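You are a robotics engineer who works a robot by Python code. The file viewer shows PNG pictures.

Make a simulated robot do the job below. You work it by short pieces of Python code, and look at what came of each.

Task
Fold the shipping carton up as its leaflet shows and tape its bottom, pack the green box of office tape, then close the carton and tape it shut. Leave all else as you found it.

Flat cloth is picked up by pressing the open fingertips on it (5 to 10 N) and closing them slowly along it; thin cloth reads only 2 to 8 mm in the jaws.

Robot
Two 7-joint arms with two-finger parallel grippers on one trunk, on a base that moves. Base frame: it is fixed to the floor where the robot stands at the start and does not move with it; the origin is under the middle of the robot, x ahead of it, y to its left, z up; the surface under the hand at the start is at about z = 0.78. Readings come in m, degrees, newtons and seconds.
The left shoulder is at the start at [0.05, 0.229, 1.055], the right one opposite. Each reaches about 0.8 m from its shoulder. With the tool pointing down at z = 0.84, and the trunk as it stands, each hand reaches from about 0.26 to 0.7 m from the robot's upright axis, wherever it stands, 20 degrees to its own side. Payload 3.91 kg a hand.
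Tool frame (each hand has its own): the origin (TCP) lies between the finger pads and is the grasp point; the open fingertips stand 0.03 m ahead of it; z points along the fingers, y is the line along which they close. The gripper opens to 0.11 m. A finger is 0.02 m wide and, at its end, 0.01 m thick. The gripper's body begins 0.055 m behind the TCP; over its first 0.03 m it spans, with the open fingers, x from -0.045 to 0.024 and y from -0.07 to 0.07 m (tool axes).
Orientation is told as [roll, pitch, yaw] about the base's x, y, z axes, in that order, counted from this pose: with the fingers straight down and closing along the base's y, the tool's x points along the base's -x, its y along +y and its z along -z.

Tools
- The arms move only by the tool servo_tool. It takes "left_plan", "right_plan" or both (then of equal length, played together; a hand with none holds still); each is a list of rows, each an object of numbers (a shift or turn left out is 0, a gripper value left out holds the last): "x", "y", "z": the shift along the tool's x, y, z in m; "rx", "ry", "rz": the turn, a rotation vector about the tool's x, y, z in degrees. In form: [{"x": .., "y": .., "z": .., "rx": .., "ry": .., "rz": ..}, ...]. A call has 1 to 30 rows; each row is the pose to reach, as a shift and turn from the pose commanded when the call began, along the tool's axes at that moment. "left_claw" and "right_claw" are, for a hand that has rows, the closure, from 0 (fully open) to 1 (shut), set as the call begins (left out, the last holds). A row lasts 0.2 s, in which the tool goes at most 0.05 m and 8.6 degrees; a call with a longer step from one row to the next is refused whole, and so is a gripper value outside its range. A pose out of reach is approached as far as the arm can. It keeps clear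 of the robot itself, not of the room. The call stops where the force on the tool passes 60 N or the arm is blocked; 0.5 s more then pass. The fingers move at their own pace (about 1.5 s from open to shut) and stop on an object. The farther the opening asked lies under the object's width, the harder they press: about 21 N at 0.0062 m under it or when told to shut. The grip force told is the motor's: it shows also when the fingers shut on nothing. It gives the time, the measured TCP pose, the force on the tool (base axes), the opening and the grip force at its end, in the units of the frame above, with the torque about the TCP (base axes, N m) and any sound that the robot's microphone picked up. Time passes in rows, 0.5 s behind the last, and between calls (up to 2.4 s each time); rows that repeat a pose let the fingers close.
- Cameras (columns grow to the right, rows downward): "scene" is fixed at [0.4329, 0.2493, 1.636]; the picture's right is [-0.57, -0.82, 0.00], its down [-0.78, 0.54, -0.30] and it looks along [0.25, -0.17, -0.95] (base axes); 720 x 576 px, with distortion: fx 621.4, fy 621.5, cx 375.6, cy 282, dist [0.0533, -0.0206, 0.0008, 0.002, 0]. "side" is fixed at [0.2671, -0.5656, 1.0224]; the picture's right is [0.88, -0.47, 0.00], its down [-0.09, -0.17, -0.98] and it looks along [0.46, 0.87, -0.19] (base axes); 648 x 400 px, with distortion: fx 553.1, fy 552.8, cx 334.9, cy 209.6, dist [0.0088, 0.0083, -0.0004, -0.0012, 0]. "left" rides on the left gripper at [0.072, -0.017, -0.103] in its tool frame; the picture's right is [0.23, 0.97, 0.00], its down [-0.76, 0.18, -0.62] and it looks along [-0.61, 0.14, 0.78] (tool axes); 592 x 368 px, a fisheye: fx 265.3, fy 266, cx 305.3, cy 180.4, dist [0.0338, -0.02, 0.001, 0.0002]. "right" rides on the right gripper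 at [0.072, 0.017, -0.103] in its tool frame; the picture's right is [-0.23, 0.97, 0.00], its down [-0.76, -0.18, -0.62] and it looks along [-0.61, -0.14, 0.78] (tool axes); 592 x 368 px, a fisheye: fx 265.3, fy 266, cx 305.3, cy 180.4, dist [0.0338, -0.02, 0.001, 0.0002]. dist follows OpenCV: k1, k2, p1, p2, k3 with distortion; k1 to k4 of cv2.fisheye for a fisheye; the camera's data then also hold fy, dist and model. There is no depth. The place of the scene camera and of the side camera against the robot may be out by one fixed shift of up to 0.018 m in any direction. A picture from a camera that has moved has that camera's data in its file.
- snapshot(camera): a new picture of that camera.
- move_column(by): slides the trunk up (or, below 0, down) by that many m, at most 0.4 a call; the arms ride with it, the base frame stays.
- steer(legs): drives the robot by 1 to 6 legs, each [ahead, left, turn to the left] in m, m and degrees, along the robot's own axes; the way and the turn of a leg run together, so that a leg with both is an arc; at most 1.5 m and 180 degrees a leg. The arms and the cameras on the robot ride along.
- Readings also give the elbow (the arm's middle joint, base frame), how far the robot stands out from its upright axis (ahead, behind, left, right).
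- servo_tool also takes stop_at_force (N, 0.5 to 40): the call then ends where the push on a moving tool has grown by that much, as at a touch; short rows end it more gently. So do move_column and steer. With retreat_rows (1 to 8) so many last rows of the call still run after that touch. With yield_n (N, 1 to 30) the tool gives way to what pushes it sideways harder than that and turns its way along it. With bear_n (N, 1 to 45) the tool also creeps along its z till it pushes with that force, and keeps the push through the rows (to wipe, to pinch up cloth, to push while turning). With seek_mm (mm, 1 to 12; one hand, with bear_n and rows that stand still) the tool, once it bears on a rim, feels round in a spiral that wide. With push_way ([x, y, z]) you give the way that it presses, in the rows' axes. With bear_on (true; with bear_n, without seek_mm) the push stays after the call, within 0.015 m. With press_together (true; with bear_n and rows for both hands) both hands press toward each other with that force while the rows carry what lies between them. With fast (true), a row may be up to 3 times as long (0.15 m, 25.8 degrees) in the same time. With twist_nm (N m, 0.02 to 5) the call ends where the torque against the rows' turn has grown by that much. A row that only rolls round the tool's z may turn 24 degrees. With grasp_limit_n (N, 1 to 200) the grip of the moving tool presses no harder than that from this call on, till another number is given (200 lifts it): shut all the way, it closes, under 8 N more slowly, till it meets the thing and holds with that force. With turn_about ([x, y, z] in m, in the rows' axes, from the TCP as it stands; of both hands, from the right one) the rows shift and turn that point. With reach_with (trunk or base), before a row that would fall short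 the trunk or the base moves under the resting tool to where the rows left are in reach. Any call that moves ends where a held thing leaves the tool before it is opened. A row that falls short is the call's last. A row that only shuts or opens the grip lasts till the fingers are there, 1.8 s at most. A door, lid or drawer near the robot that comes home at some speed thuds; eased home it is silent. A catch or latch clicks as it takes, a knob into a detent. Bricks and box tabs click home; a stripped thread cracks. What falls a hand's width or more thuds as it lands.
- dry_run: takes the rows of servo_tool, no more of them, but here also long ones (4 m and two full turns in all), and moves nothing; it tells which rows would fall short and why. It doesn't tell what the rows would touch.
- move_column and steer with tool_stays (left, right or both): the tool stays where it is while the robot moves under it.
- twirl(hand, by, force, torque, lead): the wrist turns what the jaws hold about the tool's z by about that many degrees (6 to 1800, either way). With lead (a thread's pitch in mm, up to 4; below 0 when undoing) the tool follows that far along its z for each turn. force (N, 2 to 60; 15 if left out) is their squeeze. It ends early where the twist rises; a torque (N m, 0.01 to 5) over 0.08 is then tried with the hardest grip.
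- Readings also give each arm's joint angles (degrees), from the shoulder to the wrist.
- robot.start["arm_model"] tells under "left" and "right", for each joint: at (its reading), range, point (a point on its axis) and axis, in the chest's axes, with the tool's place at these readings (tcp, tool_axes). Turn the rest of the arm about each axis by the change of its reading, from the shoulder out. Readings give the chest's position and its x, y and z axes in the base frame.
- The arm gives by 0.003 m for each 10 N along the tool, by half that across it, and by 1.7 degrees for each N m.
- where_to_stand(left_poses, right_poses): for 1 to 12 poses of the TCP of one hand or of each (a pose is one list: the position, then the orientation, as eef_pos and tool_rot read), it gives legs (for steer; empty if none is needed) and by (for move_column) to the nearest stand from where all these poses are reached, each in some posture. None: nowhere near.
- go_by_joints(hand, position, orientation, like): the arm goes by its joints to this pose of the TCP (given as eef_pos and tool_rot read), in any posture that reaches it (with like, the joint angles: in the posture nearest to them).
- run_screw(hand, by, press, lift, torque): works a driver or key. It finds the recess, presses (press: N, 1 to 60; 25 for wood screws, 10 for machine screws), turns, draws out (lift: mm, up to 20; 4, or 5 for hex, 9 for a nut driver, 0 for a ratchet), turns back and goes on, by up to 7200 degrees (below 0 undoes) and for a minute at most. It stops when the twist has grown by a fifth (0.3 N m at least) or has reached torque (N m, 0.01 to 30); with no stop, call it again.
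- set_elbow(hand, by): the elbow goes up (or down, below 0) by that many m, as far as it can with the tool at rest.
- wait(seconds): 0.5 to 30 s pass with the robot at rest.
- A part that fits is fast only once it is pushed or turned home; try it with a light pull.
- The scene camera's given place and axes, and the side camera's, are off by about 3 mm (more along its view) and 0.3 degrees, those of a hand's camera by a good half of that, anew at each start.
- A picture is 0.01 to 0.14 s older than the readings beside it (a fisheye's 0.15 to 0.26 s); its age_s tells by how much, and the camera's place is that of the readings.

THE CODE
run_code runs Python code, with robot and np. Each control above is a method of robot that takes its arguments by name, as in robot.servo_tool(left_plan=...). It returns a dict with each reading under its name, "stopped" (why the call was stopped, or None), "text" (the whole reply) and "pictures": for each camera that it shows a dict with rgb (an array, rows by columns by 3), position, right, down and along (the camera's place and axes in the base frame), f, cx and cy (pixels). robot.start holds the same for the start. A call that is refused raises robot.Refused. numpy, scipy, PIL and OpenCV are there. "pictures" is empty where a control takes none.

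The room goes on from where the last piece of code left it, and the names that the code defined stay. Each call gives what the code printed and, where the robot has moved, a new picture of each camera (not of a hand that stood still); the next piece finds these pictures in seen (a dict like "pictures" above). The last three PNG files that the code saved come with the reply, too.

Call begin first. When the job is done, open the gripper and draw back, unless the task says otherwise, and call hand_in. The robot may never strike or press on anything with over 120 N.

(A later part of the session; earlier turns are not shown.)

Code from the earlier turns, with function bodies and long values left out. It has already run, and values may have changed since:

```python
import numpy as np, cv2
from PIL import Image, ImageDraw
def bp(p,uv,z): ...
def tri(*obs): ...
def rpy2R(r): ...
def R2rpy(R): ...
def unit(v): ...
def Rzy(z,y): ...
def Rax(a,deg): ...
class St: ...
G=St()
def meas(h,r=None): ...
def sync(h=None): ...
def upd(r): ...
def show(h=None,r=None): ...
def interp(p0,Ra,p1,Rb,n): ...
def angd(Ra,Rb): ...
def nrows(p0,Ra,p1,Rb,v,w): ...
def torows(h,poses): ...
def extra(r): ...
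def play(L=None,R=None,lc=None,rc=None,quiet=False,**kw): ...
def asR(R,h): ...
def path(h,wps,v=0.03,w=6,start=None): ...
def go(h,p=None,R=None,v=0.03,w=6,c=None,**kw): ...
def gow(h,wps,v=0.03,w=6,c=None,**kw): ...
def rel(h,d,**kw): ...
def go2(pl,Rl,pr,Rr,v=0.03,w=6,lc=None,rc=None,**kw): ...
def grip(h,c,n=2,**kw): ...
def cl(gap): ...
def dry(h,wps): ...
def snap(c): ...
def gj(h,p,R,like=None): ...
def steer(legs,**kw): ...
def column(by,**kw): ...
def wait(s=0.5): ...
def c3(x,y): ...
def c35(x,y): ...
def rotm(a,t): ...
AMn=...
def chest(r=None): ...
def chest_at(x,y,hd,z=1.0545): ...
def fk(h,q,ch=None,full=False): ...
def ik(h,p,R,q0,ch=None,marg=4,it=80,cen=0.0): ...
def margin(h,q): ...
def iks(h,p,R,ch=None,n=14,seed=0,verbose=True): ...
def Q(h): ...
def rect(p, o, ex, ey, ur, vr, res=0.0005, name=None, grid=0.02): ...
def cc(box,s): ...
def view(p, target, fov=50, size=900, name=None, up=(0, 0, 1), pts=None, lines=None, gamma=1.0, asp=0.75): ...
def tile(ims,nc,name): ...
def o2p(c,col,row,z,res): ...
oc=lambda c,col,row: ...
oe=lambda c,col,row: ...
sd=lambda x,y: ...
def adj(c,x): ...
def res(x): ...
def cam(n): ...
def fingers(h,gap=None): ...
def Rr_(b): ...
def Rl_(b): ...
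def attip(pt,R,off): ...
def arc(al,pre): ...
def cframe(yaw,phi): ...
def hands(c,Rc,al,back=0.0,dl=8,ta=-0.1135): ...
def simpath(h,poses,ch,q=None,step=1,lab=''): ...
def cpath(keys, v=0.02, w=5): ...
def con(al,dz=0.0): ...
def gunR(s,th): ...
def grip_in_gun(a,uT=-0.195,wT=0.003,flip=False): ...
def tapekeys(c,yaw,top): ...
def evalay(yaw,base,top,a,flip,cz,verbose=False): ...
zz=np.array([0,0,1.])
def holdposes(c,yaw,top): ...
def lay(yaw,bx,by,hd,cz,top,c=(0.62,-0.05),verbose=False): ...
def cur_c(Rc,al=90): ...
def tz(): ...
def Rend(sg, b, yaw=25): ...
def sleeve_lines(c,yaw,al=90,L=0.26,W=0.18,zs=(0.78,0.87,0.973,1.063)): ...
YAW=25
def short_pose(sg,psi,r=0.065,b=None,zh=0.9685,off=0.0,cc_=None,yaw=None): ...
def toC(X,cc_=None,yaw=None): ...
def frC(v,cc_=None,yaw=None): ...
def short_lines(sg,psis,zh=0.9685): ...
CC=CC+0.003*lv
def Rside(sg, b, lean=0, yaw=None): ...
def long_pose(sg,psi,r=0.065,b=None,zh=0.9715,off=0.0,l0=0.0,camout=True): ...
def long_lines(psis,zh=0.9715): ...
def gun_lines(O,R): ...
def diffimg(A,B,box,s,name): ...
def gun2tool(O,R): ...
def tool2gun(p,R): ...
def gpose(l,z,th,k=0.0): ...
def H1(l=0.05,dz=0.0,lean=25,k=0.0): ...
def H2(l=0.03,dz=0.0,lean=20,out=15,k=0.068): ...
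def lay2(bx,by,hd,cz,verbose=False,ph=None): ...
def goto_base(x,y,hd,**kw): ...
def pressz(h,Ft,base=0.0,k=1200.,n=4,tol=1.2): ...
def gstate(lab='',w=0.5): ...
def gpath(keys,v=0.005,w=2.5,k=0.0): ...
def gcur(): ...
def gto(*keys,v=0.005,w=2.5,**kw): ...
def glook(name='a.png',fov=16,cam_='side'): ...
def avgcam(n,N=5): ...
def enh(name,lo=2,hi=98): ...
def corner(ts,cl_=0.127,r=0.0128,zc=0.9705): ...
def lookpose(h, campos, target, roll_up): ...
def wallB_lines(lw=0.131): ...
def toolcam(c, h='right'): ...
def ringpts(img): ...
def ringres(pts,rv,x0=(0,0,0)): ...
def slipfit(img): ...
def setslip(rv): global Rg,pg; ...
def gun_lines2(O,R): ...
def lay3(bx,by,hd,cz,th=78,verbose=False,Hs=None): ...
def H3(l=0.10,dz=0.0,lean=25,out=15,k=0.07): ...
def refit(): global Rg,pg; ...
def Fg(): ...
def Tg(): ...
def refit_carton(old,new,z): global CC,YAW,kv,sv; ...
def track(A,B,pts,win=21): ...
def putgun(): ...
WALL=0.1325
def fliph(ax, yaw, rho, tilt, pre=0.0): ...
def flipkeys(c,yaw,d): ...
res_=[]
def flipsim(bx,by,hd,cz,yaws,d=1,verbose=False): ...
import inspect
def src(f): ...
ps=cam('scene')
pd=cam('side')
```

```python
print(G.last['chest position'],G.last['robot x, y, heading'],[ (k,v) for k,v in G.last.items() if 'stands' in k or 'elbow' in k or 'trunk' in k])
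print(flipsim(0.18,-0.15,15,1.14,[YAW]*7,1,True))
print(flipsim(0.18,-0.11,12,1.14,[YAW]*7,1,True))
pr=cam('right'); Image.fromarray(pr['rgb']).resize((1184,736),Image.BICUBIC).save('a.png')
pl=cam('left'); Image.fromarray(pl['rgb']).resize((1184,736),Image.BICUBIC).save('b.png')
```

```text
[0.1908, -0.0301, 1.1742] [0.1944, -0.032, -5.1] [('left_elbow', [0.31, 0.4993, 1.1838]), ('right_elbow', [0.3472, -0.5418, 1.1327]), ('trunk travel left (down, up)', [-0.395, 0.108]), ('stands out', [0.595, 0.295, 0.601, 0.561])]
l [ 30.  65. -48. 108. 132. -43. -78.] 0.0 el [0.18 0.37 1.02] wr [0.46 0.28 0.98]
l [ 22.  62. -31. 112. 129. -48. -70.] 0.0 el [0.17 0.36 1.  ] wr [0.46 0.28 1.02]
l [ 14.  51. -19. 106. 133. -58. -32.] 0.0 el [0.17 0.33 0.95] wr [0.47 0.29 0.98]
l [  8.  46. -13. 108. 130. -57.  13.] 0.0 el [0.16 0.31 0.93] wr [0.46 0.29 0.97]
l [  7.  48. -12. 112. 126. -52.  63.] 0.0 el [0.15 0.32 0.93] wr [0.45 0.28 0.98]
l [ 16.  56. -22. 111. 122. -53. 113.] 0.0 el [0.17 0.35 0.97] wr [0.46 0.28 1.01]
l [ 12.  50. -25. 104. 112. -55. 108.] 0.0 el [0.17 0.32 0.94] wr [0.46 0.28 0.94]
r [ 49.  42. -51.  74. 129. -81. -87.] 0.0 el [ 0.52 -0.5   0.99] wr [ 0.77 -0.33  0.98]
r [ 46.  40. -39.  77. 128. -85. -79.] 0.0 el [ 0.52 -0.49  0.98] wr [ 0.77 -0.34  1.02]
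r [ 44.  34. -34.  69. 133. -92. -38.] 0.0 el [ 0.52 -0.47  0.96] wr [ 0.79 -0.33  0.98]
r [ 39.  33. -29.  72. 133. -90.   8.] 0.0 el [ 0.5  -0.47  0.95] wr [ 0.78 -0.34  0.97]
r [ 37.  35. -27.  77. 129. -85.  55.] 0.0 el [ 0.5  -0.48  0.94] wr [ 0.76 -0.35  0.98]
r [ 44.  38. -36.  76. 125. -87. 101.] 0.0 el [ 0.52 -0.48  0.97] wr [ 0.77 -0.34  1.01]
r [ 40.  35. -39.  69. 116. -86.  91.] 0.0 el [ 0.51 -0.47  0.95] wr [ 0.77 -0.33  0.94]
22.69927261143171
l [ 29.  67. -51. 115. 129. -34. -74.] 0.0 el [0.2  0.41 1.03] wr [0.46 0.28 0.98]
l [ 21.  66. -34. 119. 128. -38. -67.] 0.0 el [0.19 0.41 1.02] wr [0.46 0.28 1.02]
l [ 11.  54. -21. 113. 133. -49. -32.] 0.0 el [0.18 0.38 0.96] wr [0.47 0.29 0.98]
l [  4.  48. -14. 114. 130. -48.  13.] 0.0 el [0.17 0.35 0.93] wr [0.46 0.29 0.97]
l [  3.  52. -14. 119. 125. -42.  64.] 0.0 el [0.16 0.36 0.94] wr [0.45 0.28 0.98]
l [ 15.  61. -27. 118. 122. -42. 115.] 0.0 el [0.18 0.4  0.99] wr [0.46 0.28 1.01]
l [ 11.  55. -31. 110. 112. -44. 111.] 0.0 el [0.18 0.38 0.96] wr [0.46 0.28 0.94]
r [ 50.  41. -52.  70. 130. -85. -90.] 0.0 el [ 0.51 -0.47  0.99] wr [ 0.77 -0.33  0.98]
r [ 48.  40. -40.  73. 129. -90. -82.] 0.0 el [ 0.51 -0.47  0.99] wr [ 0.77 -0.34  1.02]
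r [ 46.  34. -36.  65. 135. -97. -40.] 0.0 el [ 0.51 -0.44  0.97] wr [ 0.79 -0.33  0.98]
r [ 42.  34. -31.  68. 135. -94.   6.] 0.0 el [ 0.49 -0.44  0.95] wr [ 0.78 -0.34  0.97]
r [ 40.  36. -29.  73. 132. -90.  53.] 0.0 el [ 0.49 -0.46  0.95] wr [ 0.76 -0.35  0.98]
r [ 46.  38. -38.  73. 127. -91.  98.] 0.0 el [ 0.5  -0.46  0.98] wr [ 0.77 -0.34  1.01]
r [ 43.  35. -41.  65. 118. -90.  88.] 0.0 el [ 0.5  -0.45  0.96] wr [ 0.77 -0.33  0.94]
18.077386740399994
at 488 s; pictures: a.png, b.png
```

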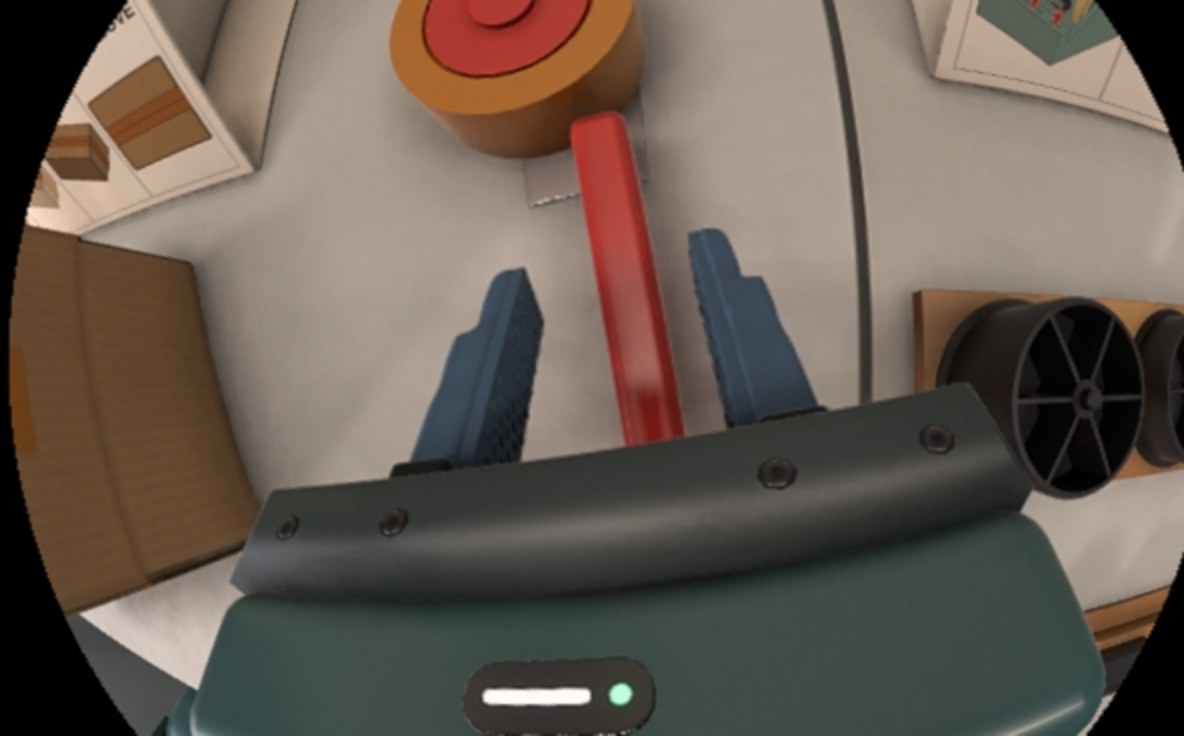

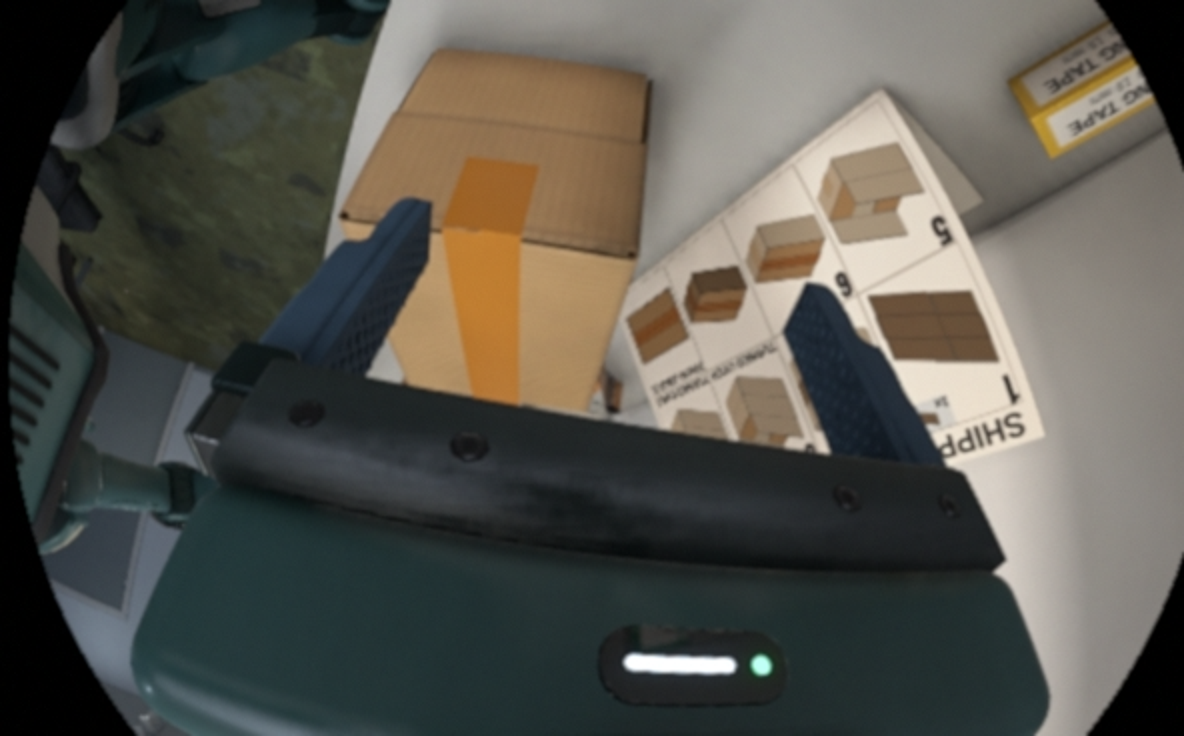

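```python
print(bp(pr,[[458,145.5],[458,222],[592,150],[592,238]],0.792))
for z in (0.83,0.85,0.87,0.89): print(z,bp(pr,[[544,199],[507,205],[571,199],[540,149],[535,249]],z).round(3).tolist())
print(bp(pr,[[469,185],[500,150]],0.795))
for st in [(0.18,-0.13,14,1.17),(0.19,-0.13,14,1.20),(0.19,-0.12,16,1.17)]:
    print(st,flipsim(*st,[YAW]*7,1,True))
```

```text
[[ 0.7531 -0.5072  0.792 ]
 [ 0.6892 -0.512   0.792 ]
 [ 0.7712 -0.693   0.792 ]
 [ 0.6752 -0.7043  0.792 ]]
0.83 [[0.714, -0.574, 0.83], [0.707, -0.535, 0.83], [0.716, -0.61, 0.83], [0.752, -0.568, 0.83], [0.674, -0.571, 0.83]]
0.85 [[0.714, -0.556, 0.85], [0.708, -0.521, 0.85], [0.715, -0.588, 0.85], [0.748, -0.55, 0.85], [0.679, -0.553, 0.85]]
0.87 [[0.714, -0.538, 0.87], [0.709, -0.507, 0.87], [0.715, -0.565, 0.87], [0.743, -0.533, 0.87], [0.683, -0.535, 0.87]]
0.89 [[0.714, -0.519, 0.89], [0.709, -0.493, 0.89], [0.715, -0.543, 0.89], [0.739, -0.515, 0.89], [0.688, -0.517, 0.89]]
[[ 0.7207 -0.518   0.795 ]
 [ 0.7533 -0.5488  0.795 ]]
l [ 26.  62. -49. 108. 130. -39. -80.] 0.0 el [0.19 0.38 1.03] wr [0.46 0.28 0.98]
l [ 18.  60. -32. 113. 127. -44. -72.] 0.0 el [0.17 0.38 1.02] wr [0.46 0.28 1.02]
l [ 11.  49. -21. 106. 132. -56. -36.] 0.0 el [0.17 0.34 0.97] wr [0.47 0.29 0.98]
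l [  5.  44. -15. 107. 129. -55.   9.] 0.0 el [0.16 0.32 0.95] wr [0.46 0.29 0.97]
l [  3.  47. -14. 112. 125. -49.  59.] 0.0 el [0.15 0.33 0.95] wr [0.45 0.28 0.98]
l [ 13.  55. -25. 112. 120. -49. 110.] 0.0 el [0.17 0.36 0.99] wr [0.46 0.28 1.01]
l [ 10.  48. -28. 103. 110. -52. 105.] 0.0 el [0.17 0.34 0.96] wr [0.46 0.28 0.94]
r [ 47.  41. -52.  69. 129. -83. -93.] 0.0 el [ 0.51 -0.48  1.01] wr [ 0.77 -0.33  0.98]
r [ 45.  39. -39.  73. 128. -87. -84.] 0.0 el [ 0.51 -0.48  1.  ] wr [ 0.77 -0.34  1.02]
r [ 43.  33. -35.  64. 133. -95. -43.] 0.0 el [ 0.51 -0.45  0.99] wr [ 0.79 -0.33  0.98]
r [ 39.  33. -30.  67. 133. -93.   2.] 0.0 el [ 0.5  -0.45  0.97] wr [ 0.78 -0.34  0.97]
r [ 36.  35. -28.  73. 130. -88.  50.] 0.0 el [ 0.49 -0.46  0.97] wr [ 0.76 -0.35  0.98]
r [ 43.  38. -37.  72. 125. -89.  95.] 0.0 el [ 0.51 -0.47  0.99] wr [ 0.77 -0.34  1.01]
r [ 40.  34. -40.  63. 116. -88.  85.] 0.0 el [ 0.5  -0.45  0.98] wr [ 0.77 -0.33  0.94]
(0.18, -0.13, 14, 1.17) 19.674126743566518
l [ 21.  61. -48. 106. 131. -39. -86.] 0.0 el [0.19 0.38 1.05] wr [0.46 0.28 0.98]
l [ 13.  59. -31. 111. 127. -45. -77.] 0.0 el [0.17 0.37 1.04] wr [0.46 0.28 1.02]
l [  7.  47. -20. 104. 131. -57. -41.] 0.0 el [0.17 0.33 0.99] wr [0.47 0.29 0.98]
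l [  2.  42. -14. 105. 129. -57.   4.] 0.0 el [0.16 0.31 0.97] wr [0.46 0.29 0.97]
l [ -1.  44. -13. 110. 124. -51.  54.] 0.0 el [0.15 0.31 0.97] wr [0.45 0.28 0.98]
l [  8.  53. -23. 110. 120. -50. 106.] 0.0 el [0.17 0.35 1.01] wr [0.46 0.28 1.01]
l [  6.  45. -26. 100. 110. -53. 100.] 0.0 el [0.17 0.32 0.98] wr [0.46 0.28 0.94]
r [ 44.  40. -52.  68. 128. -82. -96.] 0.0 el [ 0.51 -0.48  1.03] wr [ 0.77 -0.33  0.98]
r [ 41.  39. -40.  73. 127. -86. -88.] 0.0 el [ 0.51 -0.48  1.02] wr [ 0.77 -0.34  1.02]
r [ 40.  33. -36.  63. 132. -95. -47.] 0.0 el [ 0.51 -0.45  1.01] wr [ 0.79 -0.33  0.98]
r [ 36.  32. -31.  66. 132. -93.  -2.] 0.0 el [ 0.5  -0.45  0.99] wr [ 0.78 -0.34  0.97]
r [ 33.  35. -29.  72. 129. -88.  46.] 0.0 el [ 0.49 -0.46  0.99] wr [ 0.76 -0.35  0.98]
r [ 39.  37. -37.  72. 124. -88.  92.] 0.0 el [ 0.51 -0.47  1.01] wr [ 0.77 -0.34  1.01]
r [ 37.  32. -40.  61. 114. -87.  82.] 0.0 el [ 0.5  -0.45  1.  ] wr [ 0.77 -0.33  0.94]
(0.19, -0.13, 14, 1.2) 20.015888195806728
l [ 28.  61. -52. 109. 127. -38. -78.] 0.0 el [0.19 0.39 1.03] wr [0.46 0.28 0.98]
l [ 21.  59. -36. 114. 125. -43. -71.] 0.0 el [0.18 0.38 1.02] wr [0.46 0.28 1.02]
l [ 13.  48. -25. 107. 131. -54. -35.] 0.0 el [0.18 0.35 0.97] wr [0.47 0.29 0.98]
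l [  7.  44. -19. 109. 129. -53.   9.] 0.0 el [0.16 0.33 0.95] wr [0.46 0.29 0.97]
l [  6.  47. -19. 113. 124. -47.  59.] 0.0 el [0.15 0.34 0.96] wr [0.45 0.28 0.98]
l [ 16.  55. -30. 113. 120. -47. 111.] 0.0 el [0.17 0.37 0.99] wr [0.46 0.28 1.01]
l [ 12.  48. -33. 104. 110. -49. 106.] 0.0 el [0.17 0.35 0.96] wr [0.46 0.28 0.94]
r [ 43.  46. -50.  75. 131. -81. -93.] 0.0 el [ 0.52 -0.49  1.02] wr [ 0.77 -0.33  0.98]
r [ 40.  45. -37.  79. 130. -86. -84.] 0.0 el [ 0.51 -0.48  1.01] wr [ 0.77 -0.34  1.02]
r [ 38.  38. -33.  70. 135. -94. -43.] 0.0 el [ 0.51 -0.46  0.99] wr [ 0.79 -0.33  0.98]
r [ 34.  37. -27.  72. 135. -91.   3.] 0.0 el [ 0.5  -0.46  0.97] wr [ 0.78 -0.34  0.97]
r [ 31.  39. -25.  78. 132. -87.  50.] 0.0 el [ 0.49 -0.47  0.97] wr [ 0.76 -0.35  0.98]
r [ 38.  42. -33.  78. 126. -88.  96.] 0.0 el [ 0.51 -0.48  0.99] wr [ 0.77 -0.34  1.01]
r [ 35.  38. -36.  69. 117. -87.  86.] 0.0 el [ 0.5  -0.46  0.97] wr [ 0.77 -0.33  0.94]
(0.19, -0.12, 16, 1.17) 21.321621033600223
at 488 s; pictures: none, as the robot has not moved
```

```python
ax0=[CC[0],CC[1],0.90]
PRE=fliph(ax0,YAW,0,20,pre=-0.05)
for p_,R_ in PRE: print(p_.round(3),R2rpy(R_).round(1))
wR=[([0.69,-0.37,1.02],None),(frC([0,-0.23,1.04]),Rend(-1,40,YAW))]
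wL=[(frC([0,0.23,1.04]),Rend(1,40,YAW))]
q1=simpath('right',path('right',wR),chest(),step=3)
q2=simpath('left',path('left',wL),chest(),step=3)
ch2=chest_at(0.185,-0.13,15,1.174)
simpath('right',path('right',[PRE[1]],start=(np.array(wR[-1][0]),wR[-1][1])),ch2,q=q1,step=2)
simpath('left',path('left',[PRE[0]],start=(np.array(wL[-1][0]),wL[-1][1])),ch2,q=q2,step=2)
```

```text
[0.521 0.165 0.91 ] [  0.  -70.  -63.2]
[ 0.714 -0.218  0.91 ] [  0.  -70.  116.8]
 r 0 [ 0.714 -0.388  0.912] [  79.   66.  -98.  100.   64.  -36. -153.] m19  [ 0.34 -0.55  1.14]
 r 3 [ 0.696 -0.374  0.993] [  85.   70.  -91.  109.   70.  -48. -153.] m19  [ 0.32 -0.56  1.16]
 r 6 [ 0.693 -0.355  1.022] [  87.   65.  -85.  108.   76.  -63. -145.] m27  [ 0.34 -0.55  1.17]
 r 9 [ 0.699 -0.332  1.026] [  87.   57.  -82.   99.   84.  -75. -135.] m37  [ 0.38 -0.53  1.17]
 r 12 [ 0.704 -0.309  1.029] [  89.   49.  -82.   89.   94.  -83. -125.] m32  [ 0.42 -0.5   1.17]
 r 15 [ 0.709 -0.286  1.032] [  90.   42.  -83.   78.  103.  -89. -116.] m26  [ 0.45 -0.48  1.18]
 r 18 [ 0.714 -0.262  1.036] [  89.   36.  -82.   67.  112.  -94. -106.] m21  [ 0.47 -0.45  1.17]
 r 21 [ 0.72  -0.239  1.039] [ 86.  31. -78.  57. 118. -99. -96.] m16  [ 0.48 -0.43  1.16]
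 l 0 [0.548 0.225 1.085] [ 83.  93. -65. 132. 111. -75. -19.] m12  [0.29 0.5  1.18]
 l 2 [0.525 0.194 1.055] [ 75.  98. -67. 140. 109. -59. -20.] m4 ERR 0.004 0.7 [0.26 0.5  1.19]
 l 3 [0.514 0.179 1.04 ] [ 65.  99. -64. 140. 111. -51. -24.] m4 ERR 0.017 3.0 [0.26 0.5  1.2 ]
 r 0 [ 0.72  -0.229  1.014] [ 71.  54. -66.  81. 123. -86. -77.] m29  [ 0.54 -0.52  1.12]
 r 2 [ 0.717 -0.223  0.962] [ 54.  50. -53.  74. 124. -87. -86.] m28  [ 0.53 -0.51  1.06]
 r 4 [ 0.714 -0.218  0.91 ] [ 43.  41. -40.  63. 123. -93. -95.] m22  [ 0.51 -0.48  1.01]
 l 0 [0.515 0.176 1.014] [ 60.  77. -62. 120. 115. -57. -46.] m24  [0.18 0.41 1.14]
 l 2 [0.518 0.17  0.962] [ 38.  75. -53. 115. 125. -45. -66.] m29  [0.16 0.41 1.11]
 l 4 [0.521 0.165 0.91 ] [  9.  60. -27. 106. 126. -51. -81.] m38  [0.15 0.37 1.02]
at 488 s; pictures: none, as the robot has not moved
```

```python
gow('right',[([0.69,-0.37,1.02],None),(frC([0,-0.27,1.05]),Rend(-1,35,YAW))],c=cl(0.08))
goto_base(0.185,-0.13,15,tool_stays='both'); show()
```

```text
R p [0.7415, -0.2667, 1.0483] rpy [0.1, -34.8, 117.1] F [0.3, -0.1, 0.5] T [0.0, 0.0, -0.03] gap 0.0798 gf 0.0 J [91.7, 27.3, -86.7, 45.3, 122.5, -101.2, -99.4]
None [0.2061, -0.132, 15.6] [0.2031, -0.1313, 1.178]
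L p [0.556, 0.2394, 1.1004] rpy [-0.2, -25.0, -64.3] F [0.8, 0.5, 0.3] T [0.01, 0.04, -0.03] gap 0.11 gf 0.1 J [84.4, 66.3, -65.9, 105.1, 109.1, -89.5, -38.3]
R p [0.7431, -0.2653, 1.0485] rpy [0.0, -35.1, 117.5] F [-1.0, 0.2, 0.7] T [0.01, -0.02, 0.01] gap 0.0798 gf 0.1 J [88.9, 59.2, -84.0, 83.7, 123.1, -87.1, -76.9]
at 497 s; pictures: scene, right, side
```

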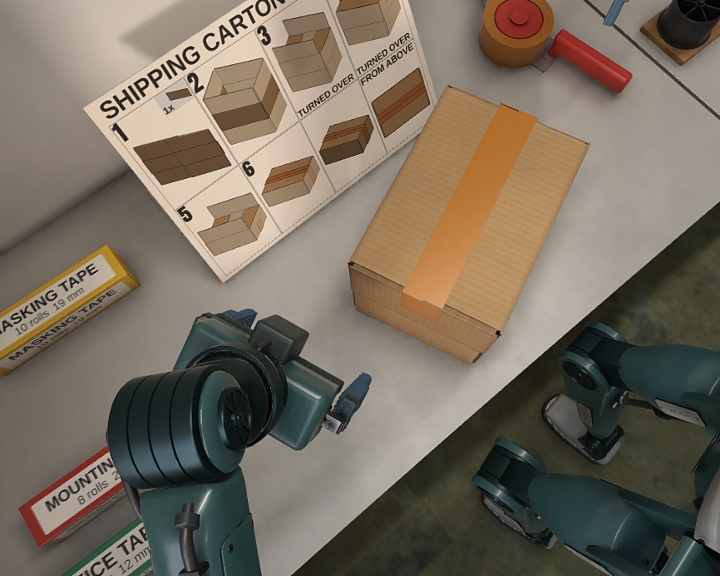

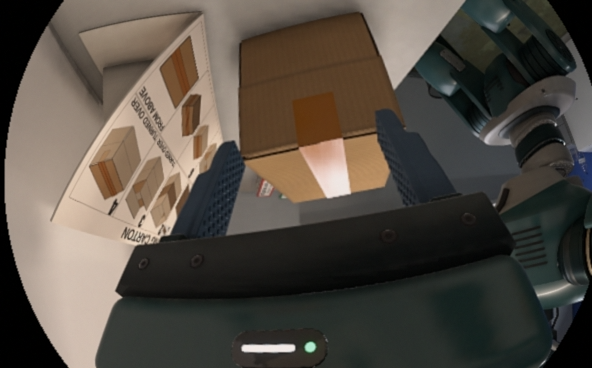

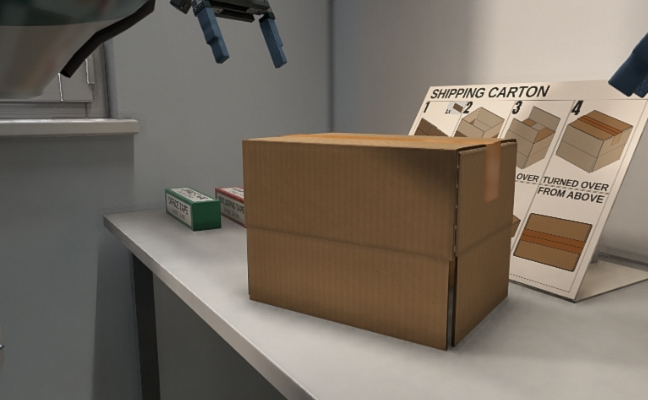

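```python
PRE1=fliph([CC[0],CC[1],0.93],YAW,0,20,pre=-0.045)
go2(*PRE1[0],*PRE1[1],v=0.02,w=4,lc=cl(0.08),rc=cl(0.08))
print(G.last['left_elbow'],G.last['right_elbow'],G.last['chest position'])
```

```text
L p [0.5223, 0.1596, 0.9399] rpy [0.4, -70.2, -63.5] F [0.9, -0.2, -0.1] T [-0.01, 0.04, 0.01] gap 0.0799 gf 0.0 J [38.9, 75.8, -66.2, 112.1, 151.1, -38.7, -96.8]
R p [0.7119, -0.2116, 0.9418] rpy [-0.1, -70.0, 117.1] F [0.8, -0.3, -0.8] T [0.04, -0.04, 0.01] gap 0.0798 gf 0.1 J [62.3, 54.5, -79.0, 74.7, 150.2, -76.4, -101.8]
[0.1736, 0.4075, 1.1113] [0.546, -0.5261, 1.0918] [0.2034, -0.1314, 1.1781]
at 500 s; pictures: scene, right, left, side
```

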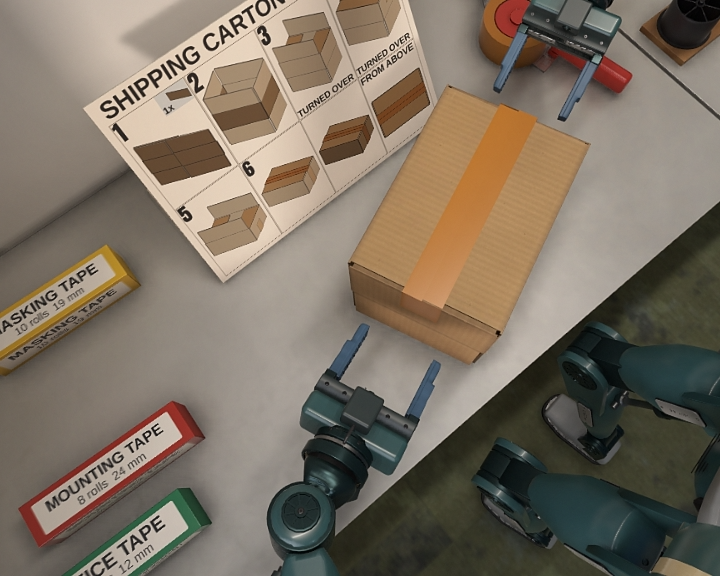

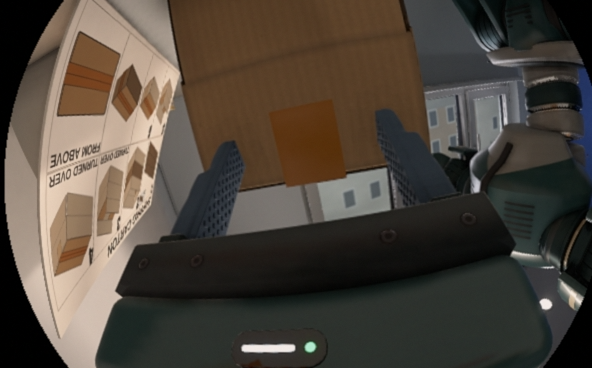

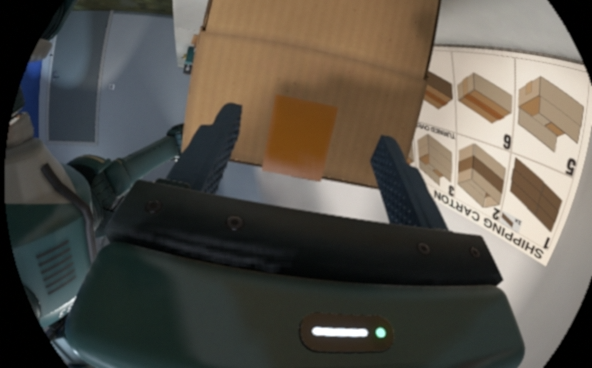

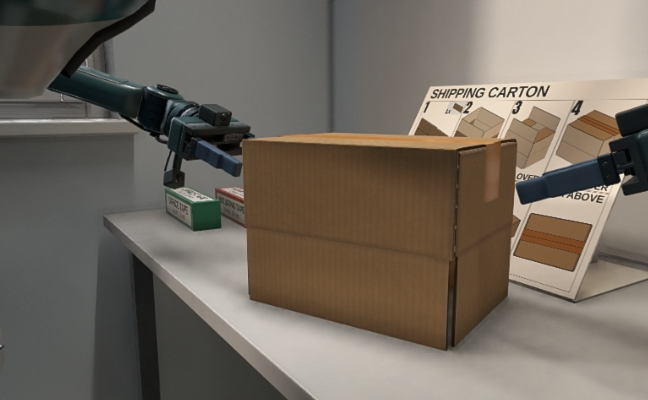

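```python
print(AMn['left']['rg'].round(0).tolist())
for h in('left','right'):
    r=upd(robot.set_elbow(hand=h,by=-0.05)); extra(r); print(h,Q(h),G.last[h+'_elbow'])
P2=fliph(ax0,YAW,0,20,pre=-0.02); go2(*P2[0],*P2[1],v=0.012,w=4)
P2=fliph(ax0,YAW,0,20,pre=-0.004); go2(*P2[0],*P2[1],v=0.006,w=4)
K=flipkeys(CC,YAW,1)
r=robot.dry_run(left_plan=torows('left',[k_[0] for k_ in K]),right_plan=torows('right',[k_[1] for k_ in K])); print(r['text'])
wait(1.0); show(); FB={h:np.array(G.last[h+'_contact_force']) for h in('left','right')}
```

```text
[[-66.0, 170.0], [-23.0, 147.0], [-147.0, 147.0], [2.0, 144.0], [-164.0, 164.0], [-115.0, 115.0], [-172.0, 172.0]]
left [ 13.3  69.2 -34.5 112.  135.  -45.  -84.1] [0.1544, 0.3874, 1.0656]
right [ 46.   49.8 -51.3  74.7 133.9 -83.4 -92.8] [0.5286, -0.5115, 1.0372]
L p [0.5369, 0.1378, 0.9099] rpy [0.4, -70.1, -63.3] F [-0.1, -0.4, 0.6] T [0.01, 0.0, 0.02] gap 0.0799 gf 0.0 J [15.2, 62.7, -38.6, 108.8, 129.1, -43.7, -83.3]
R p [0.6982, -0.1898, 0.91] rpy [-0.1, -69.7, 117.0] F [-0.4, -0.3, -0.6] T [0.04, -0.04, 0.01] gap 0.0798 gf 0.2 J [43.1, 47.1, -52.2, 75.0, 131.9, -79.9, -94.4]
L p [0.5432, 0.1244, 0.9068] rpy [0.2, -70.1, -63.3] F [0.1, -1.0, 0.2] T [0.01, -0.01, 0.04] gap 0.0799 gf 0.2 J [17.0, 60.7, -40.4, 109.3, 126.1, -42.3, -80.5]
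R p [0.6923, -0.1757, 0.911] rpy [-0.1, -69.9, 116.9] F [-0.3, -0.2, 0.2] T [0.03, -0.04, 0.0] gap 0.0798 gf 0.0 J [42.7, 46.4, -52.3, 77.0, 131.0, -77.9, -93.0]
left hand would fall short: row 6, 7 (row 6: joint 7 at its end (1 is at the shoulder); short by 0.005 m and 67.0 degrees; another posture of the arm reaches the last pose; with reach_with the robot looks for a place from which the rows are in reach)
right hand would fall short: row 6, 7 (row 6: joint 6, 7 at its end (1 is at the shoulder); short by 0.004 m and 81.0 degrees; another posture of the arm reaches the last pose; with reach_with the robot looks for a place from which the rows are in reach)
L p [0.543, 0.1249, 0.9069] rpy [0.3, -70.1, -63.3] F [0.3, 0.3, -0.2] T [0.02, -0.02, -0.02] gap 0.0799 gf 0.1 J [17.0, 60.8, -40.4, 109.3, 126.1, -42.3, -80.5]
R p [0.6924, -0.1758, 0.911] rpy [-0.2, -69.8, 117.1] F [0.2, -0.1, 0.1] T [-0.01, -0.03, 0.0] gap 0.0798 gf 0.1 J [42.7, 46.4, -52.3, 77.0, 131.0, -77.9, -93.0]
at 506 s; pictures: scene, right, left, side
```

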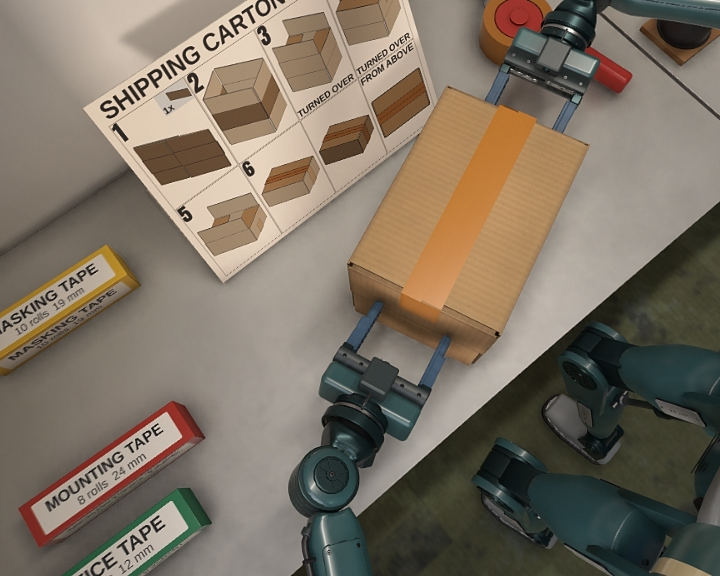

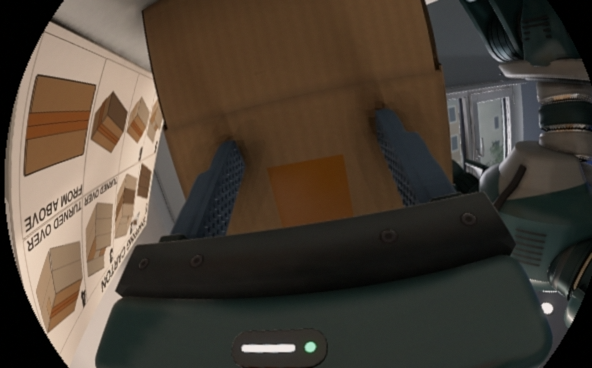

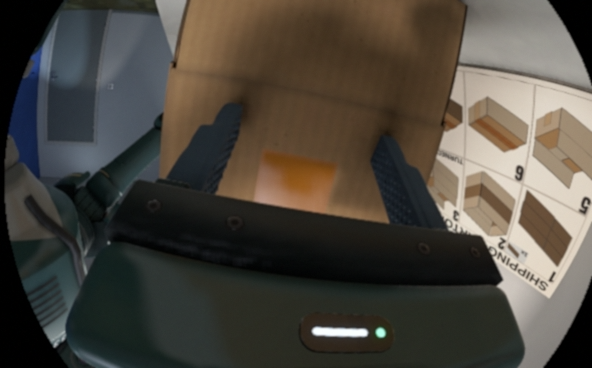

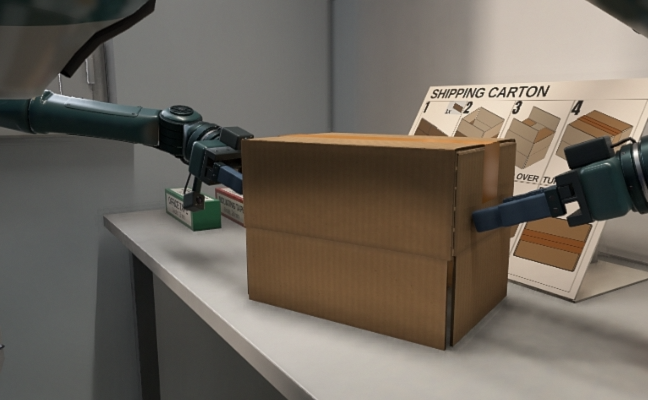

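```python
K=[fliph([CC[0],CC[1],z_],YAW,r_,t_) for z_,r_,t_ in ((0.96,0,15),(0.97,45,5),(0.97,90,0),(0.97,135,-5),(0.95,174,-15),(0.853,174,-22))]
r=robot.dry_run(left_plan=torows('left',[k_[0] for k_ in K]),right_plan=torows('right',[k_[1] for k_ in K])); print(r['text'])
def FC(h): return (np.array(G.last[h+'_contact_force'])@Rax(zz,YAW)).round(1)
def fst():
    for h in('left','right'):
        p_,R_=meas(h); print('  ',h[0],'tip',toC(p_+0.03*R_[:,2]).round(4),'F',FC(h),'T',(np.array(G.last[h+'_torque'])@Rax(zz,YAW)).round(2),'J',Q(h).round(0))
for pre in(-0.002,0.0,0.002,0.004):
    P2=fliph(ax0,YAW,0,20,pre=pre); go2(*P2[0],*P2[1],v=0.002,quiet=True); wait(0.5); print(pre); fst()
    if abs(FC('left')[1])>8: break
```

```text
every row is in reach
-0.002
   l tip [0.003  0.1397 0.8994] F [-0.9  1.3 -0.7] T [0.02 0.02 0.06] J [ 17.  61. -41. 110. 126. -42. -80.]
   r tip [-0.0016 -0.1382  0.9011] F [-0.1 -1.2 -0.3] T [-0.01  0.    0.06] J [ 43.  46. -52.  77. 131. -78. -93.]
0.0
   l tip [0.0019 0.1375 0.8982] F [ 1.   3.3 -0.5] T [0.02 0.01 0.22] J [ 17.  61. -41. 110. 125. -42. -80.]
   r tip [-0.0017 -0.1381  0.901 ] F [-1.2 -2.9 -0.5] T [-0.01 -0.    0.2 ] J [ 43.  46. -52.  77. 131. -78. -93.]
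0.002
   l tip [0.0036 0.136  0.899 ] F [2.1 7.  0.4] T [ 0.02 -0.02  0.32] J [ 17.  61. -41. 110. 125. -41. -79.]
   r tip [-0.0017 -0.1381  0.9011] F [-2.6 -6.  -0.7] T [0.04 0.03 0.35] J [ 43.  46. -52.  77. 131. -78. -93.]
0.004
   l tip [0.0039 0.1359 0.899 ] F [ 1.3 10.6  0.1] T [0.   0.02 0.26] J [ 18.  60. -41. 110. 125. -41. -79.]
   r tip [-0.0003 -0.1362  0.8999] F [ -2.6 -10.1  -0.9] T [-0.04  0.06  0.44] J [ 43.  46. -52.  77. 131. -78. -93.]
at 510 s; pictures: scene, left, side
```

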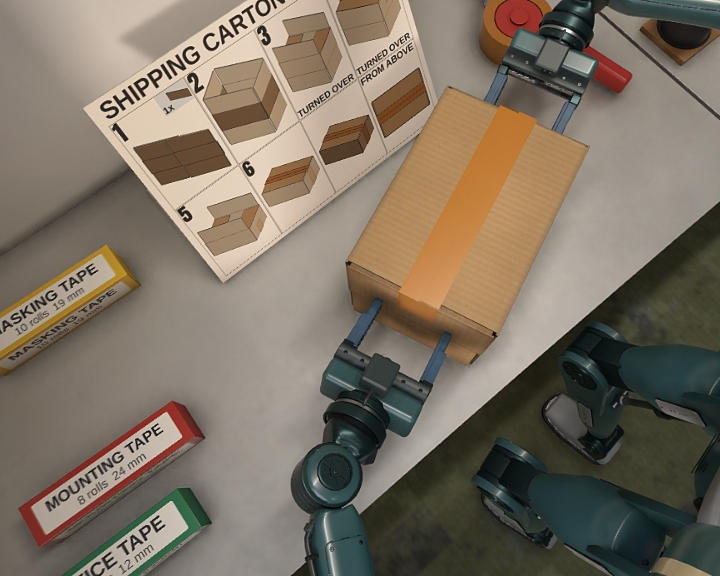

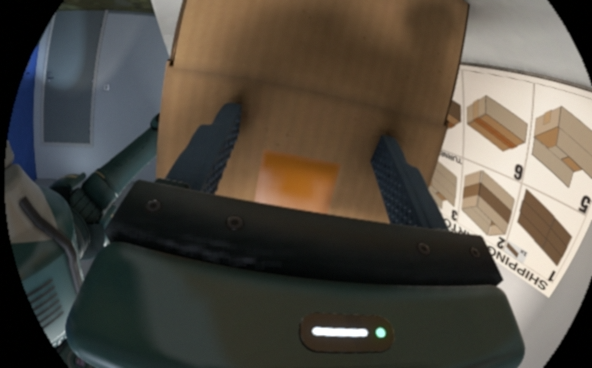

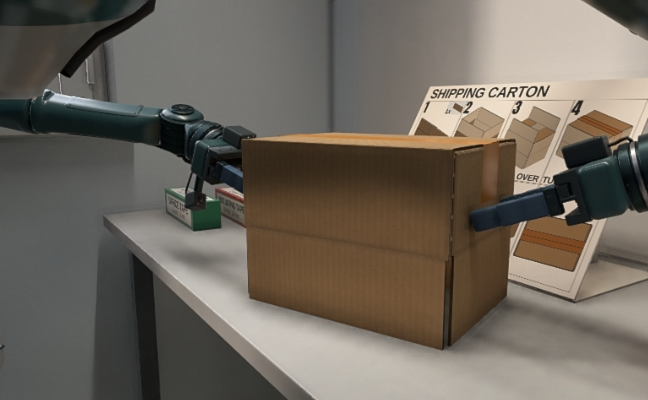

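```python
def fliph2(ax,yaw,rho,tilt,pre=0.0,dl=(0,0)):
    l=Rax(zz,yaw)@np.array([0,1.,0]); up=Rax(l,rho)@zz; out=[]
    for (p_,R_),d_ in zip(fliph(ax,yaw,rho,tilt,pre),dl):
        tip=p_+0.03*R_[:,2]; R2=Rax(up,d_)@R_; out.append((tip-0.03*R2[:,2],R2))
    return out
DL=[0,0]
for it in range(4):
    T_=[(np.array(G.last[h+'_torque']))[2] for h in('left','right')]
    if max(abs(T_[0]),abs(T_[1]))<0.1: break
    DL=[DL[i]+float(np.clip(T_[i]*2.2,-0.8,0.8)) for i in range(2)]
    P2=fliph2(ax0,YAW,0,20,0.0045,DL); go2(*P2[0],*P2[1],v=0.002,w=0.5,quiet=True); wait(0.5); print(DL); fst()
```

```text
[0.5720000000000001, 0.8]
   l tip [0.0035 0.1358 0.8991] F [ 0.8 10.2 -0.1] T [0.   0.04 0.05] J [ 17.  61. -41. 110. 124. -41. -78.]
   r tip [ 0.0007 -0.137   0.9002] F [ -0.3 -10.4  -0.5] T [-0.04  0.02  0.31] J [ 44.  46. -52.  76. 130. -79. -93.]
[0.682, 1.4820000000000002]
   l tip [0.003  0.137  0.8983] F [ 1.7 10.8  0.4] T [-0.04  0.01  0.13] J [ 17.  61. -41. 110. 124. -40. -78.]
   r tip [ 0.0006 -0.1372  0.9003] F [ -0.1 -11.1   0.1] T [-0.04  0.    0.04] J [ 44.  46. -52.  76. 130. -79. -93.]
[0.9680000000000001, 1.5700000000000003]
   l tip [0.0015 0.1357 0.8993] F [ 0.7 11.6  0.5] T [ 0.04 -0.05 -0.06] J [ 17.  61. -41. 110. 124. -40. -78.]
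   r tip [ 0.0008 -0.1372  0.9006] F [ -0.5 -12.1   0. ] T [-0.02  0.05  0.03] J [ 44.  46. -52.  76. 130. -79. -93.]
at 513 s; pictures: scene, side
```

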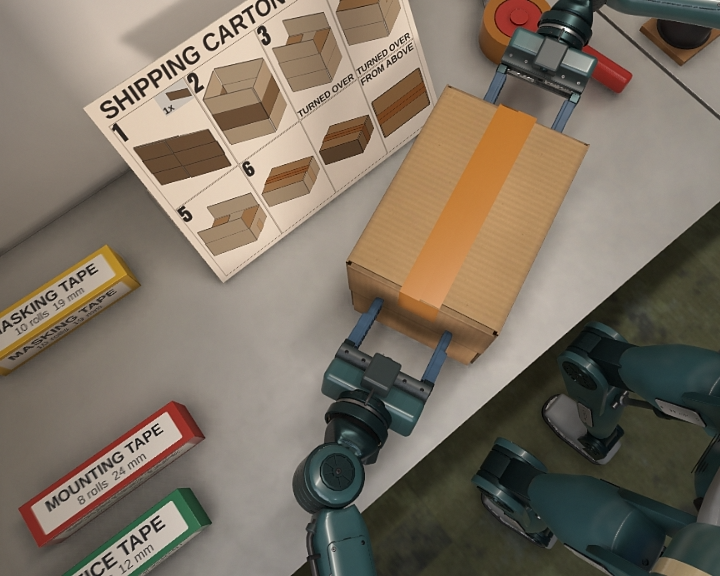

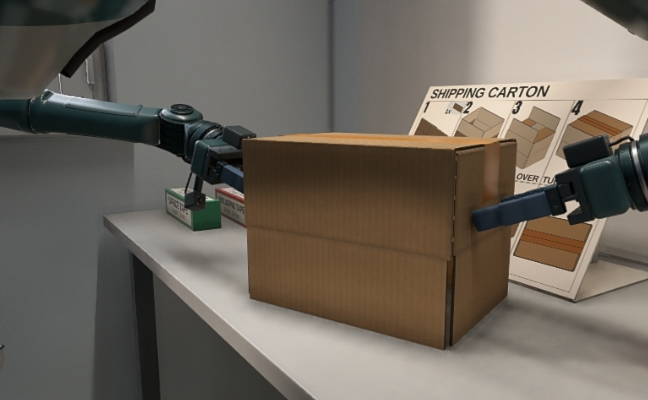

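```python
DL=[0.9,1.55]; PRE_=0.005
G.fk=(0.90,0,20)
def flipto(z_,r_,t_,n,pre=None,c=None,yaw=None):
    pre=PRE_ if pre is None else pre; a=np.array(G.fk,float); b=np.array([z_,r_,t_],float); L=[];R=[]
    for s in np.arange(1,n+1)/n:
        k_=a+(b-a)*s; P=fliph2([CC[0],CC[1],k_[0]],YAW,k_[1],k_[2],pre,DL); L.append(P[0]);R.append(P[1])
    r=play(L,R,quiet=True); G.fk=tuple(b); fst(); return r
flipto(0.92,0,19,5)
if abs(FC('left')[1])>7: flipto(0.96,0,15,6)
```

```text
l tip [0.0032 0.1374 0.9182] F [ 0.1 12.6 -1. ] T [ 0.03 -0.12  0.11] J [ 18.  62. -40. 112. 125. -40. -77.]
   r tip [-0.001  -0.1367  0.9192] F [ -1.  -13.1  -1.1] T [-0.03  0.12 -0.04] J [ 44.  46. -51.  78. 131. -80. -91.]
   l tip [0.003  0.1378 0.9592] F [ 1.4 12.2 -0.5] T [-0.01 -0.02  0.19] J [ 17.  63. -35. 115. 130. -41. -77.]
   r tip [-0.0005 -0.1362  0.9593] F [ -1.5 -13.1  -0.9] T [-0.    0.04  0.2 ] J [ 45.  47. -50.  80. 136. -80. -88.]
at 516 s; pictures: scene, right, left, side
```

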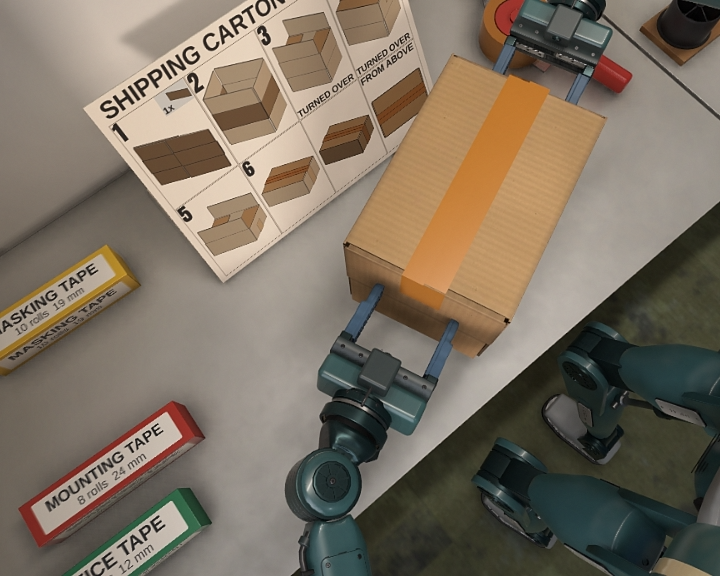

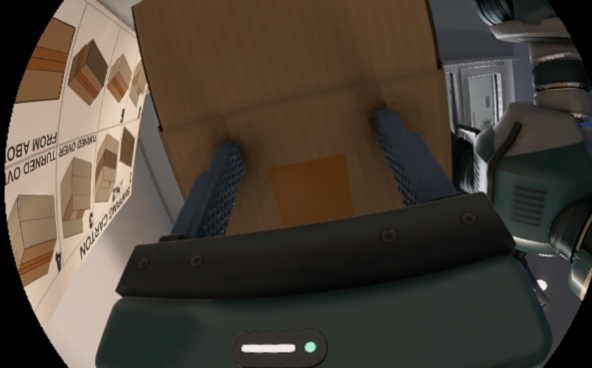

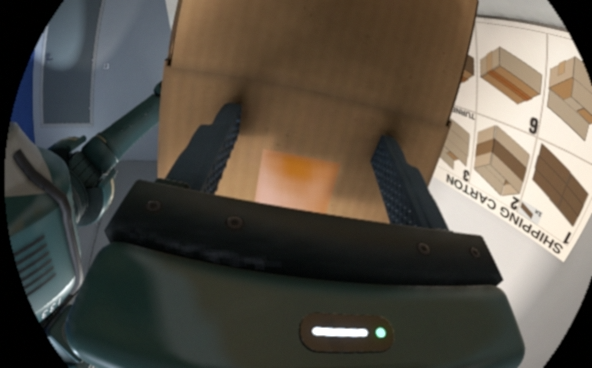

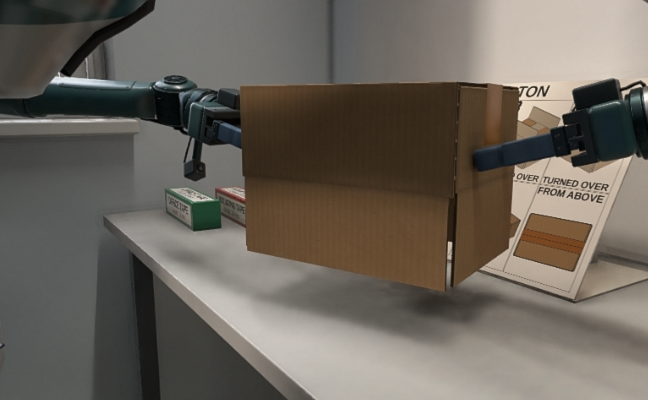

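```python
flipto(0.97,22,10,7)
if abs(FC('left')[1])>7: flipto(0.97,45,5,7)
if abs(FC('left')[1])>7: flipto(0.97,68,2,7)
if abs(FC('left')[1])>7: flipto(0.97,90,0,7)
```

```text
l tip [0.0032 0.1353 0.9684] F [ 0.2 13.1 -0.4] T [ 0.   -0.06  0.09] J [ 20.  62. -38. 111. 140. -46. -64.]
   r tip [ 0.0014 -0.1352  0.9687] F [ -0.4 -13.7  -0.3] T [0.06 0.1  0.  ] J [ 48.  45. -53.  74. 143. -86. -71.]
   l tip [0.0028 0.1326 0.9685] F [ 0.3 13.7 -0.5] T [-0.04 -0.05  0.07] J [ 17.  60. -37. 109. 147. -46. -49.]
   r tip [ 0.0005 -0.1344  0.9703] F [  0.1 -12.3  -0.4] T [0.12 0.04 0.  ] J [ 44.  43. -48.  72. 145. -88. -49.]
   l tip [0.0025 0.1339 0.9677] F [ 0.3 11.3 -0.9] T [0.05 0.08 0.13] J [ 11.  56. -30. 108. 144. -48. -26.]
   r tip [ 0.0012 -0.1339  0.9714] F [  0.3 -10.7  -0.5] T [ 0.04 -0.04 -0.1 ] J [ 39.  42. -43.  72. 145. -87. -27.]
   l tip [0.0021 0.134  0.9685] F [-0.4 14.  -1.2] T [ 0.22 -0.03 -0.1 ] J [  9.  56. -28. 109. 144. -47.  -3.]
   r tip [-0.0004 -0.1344  0.9702] F [ -0.  -12.9   0.1] T [ 0.    0.03 -0.03] J [ 38.  43. -43.  74. 146. -84.  -5.]
at 524 s; pictures: scene, right, left, side
```

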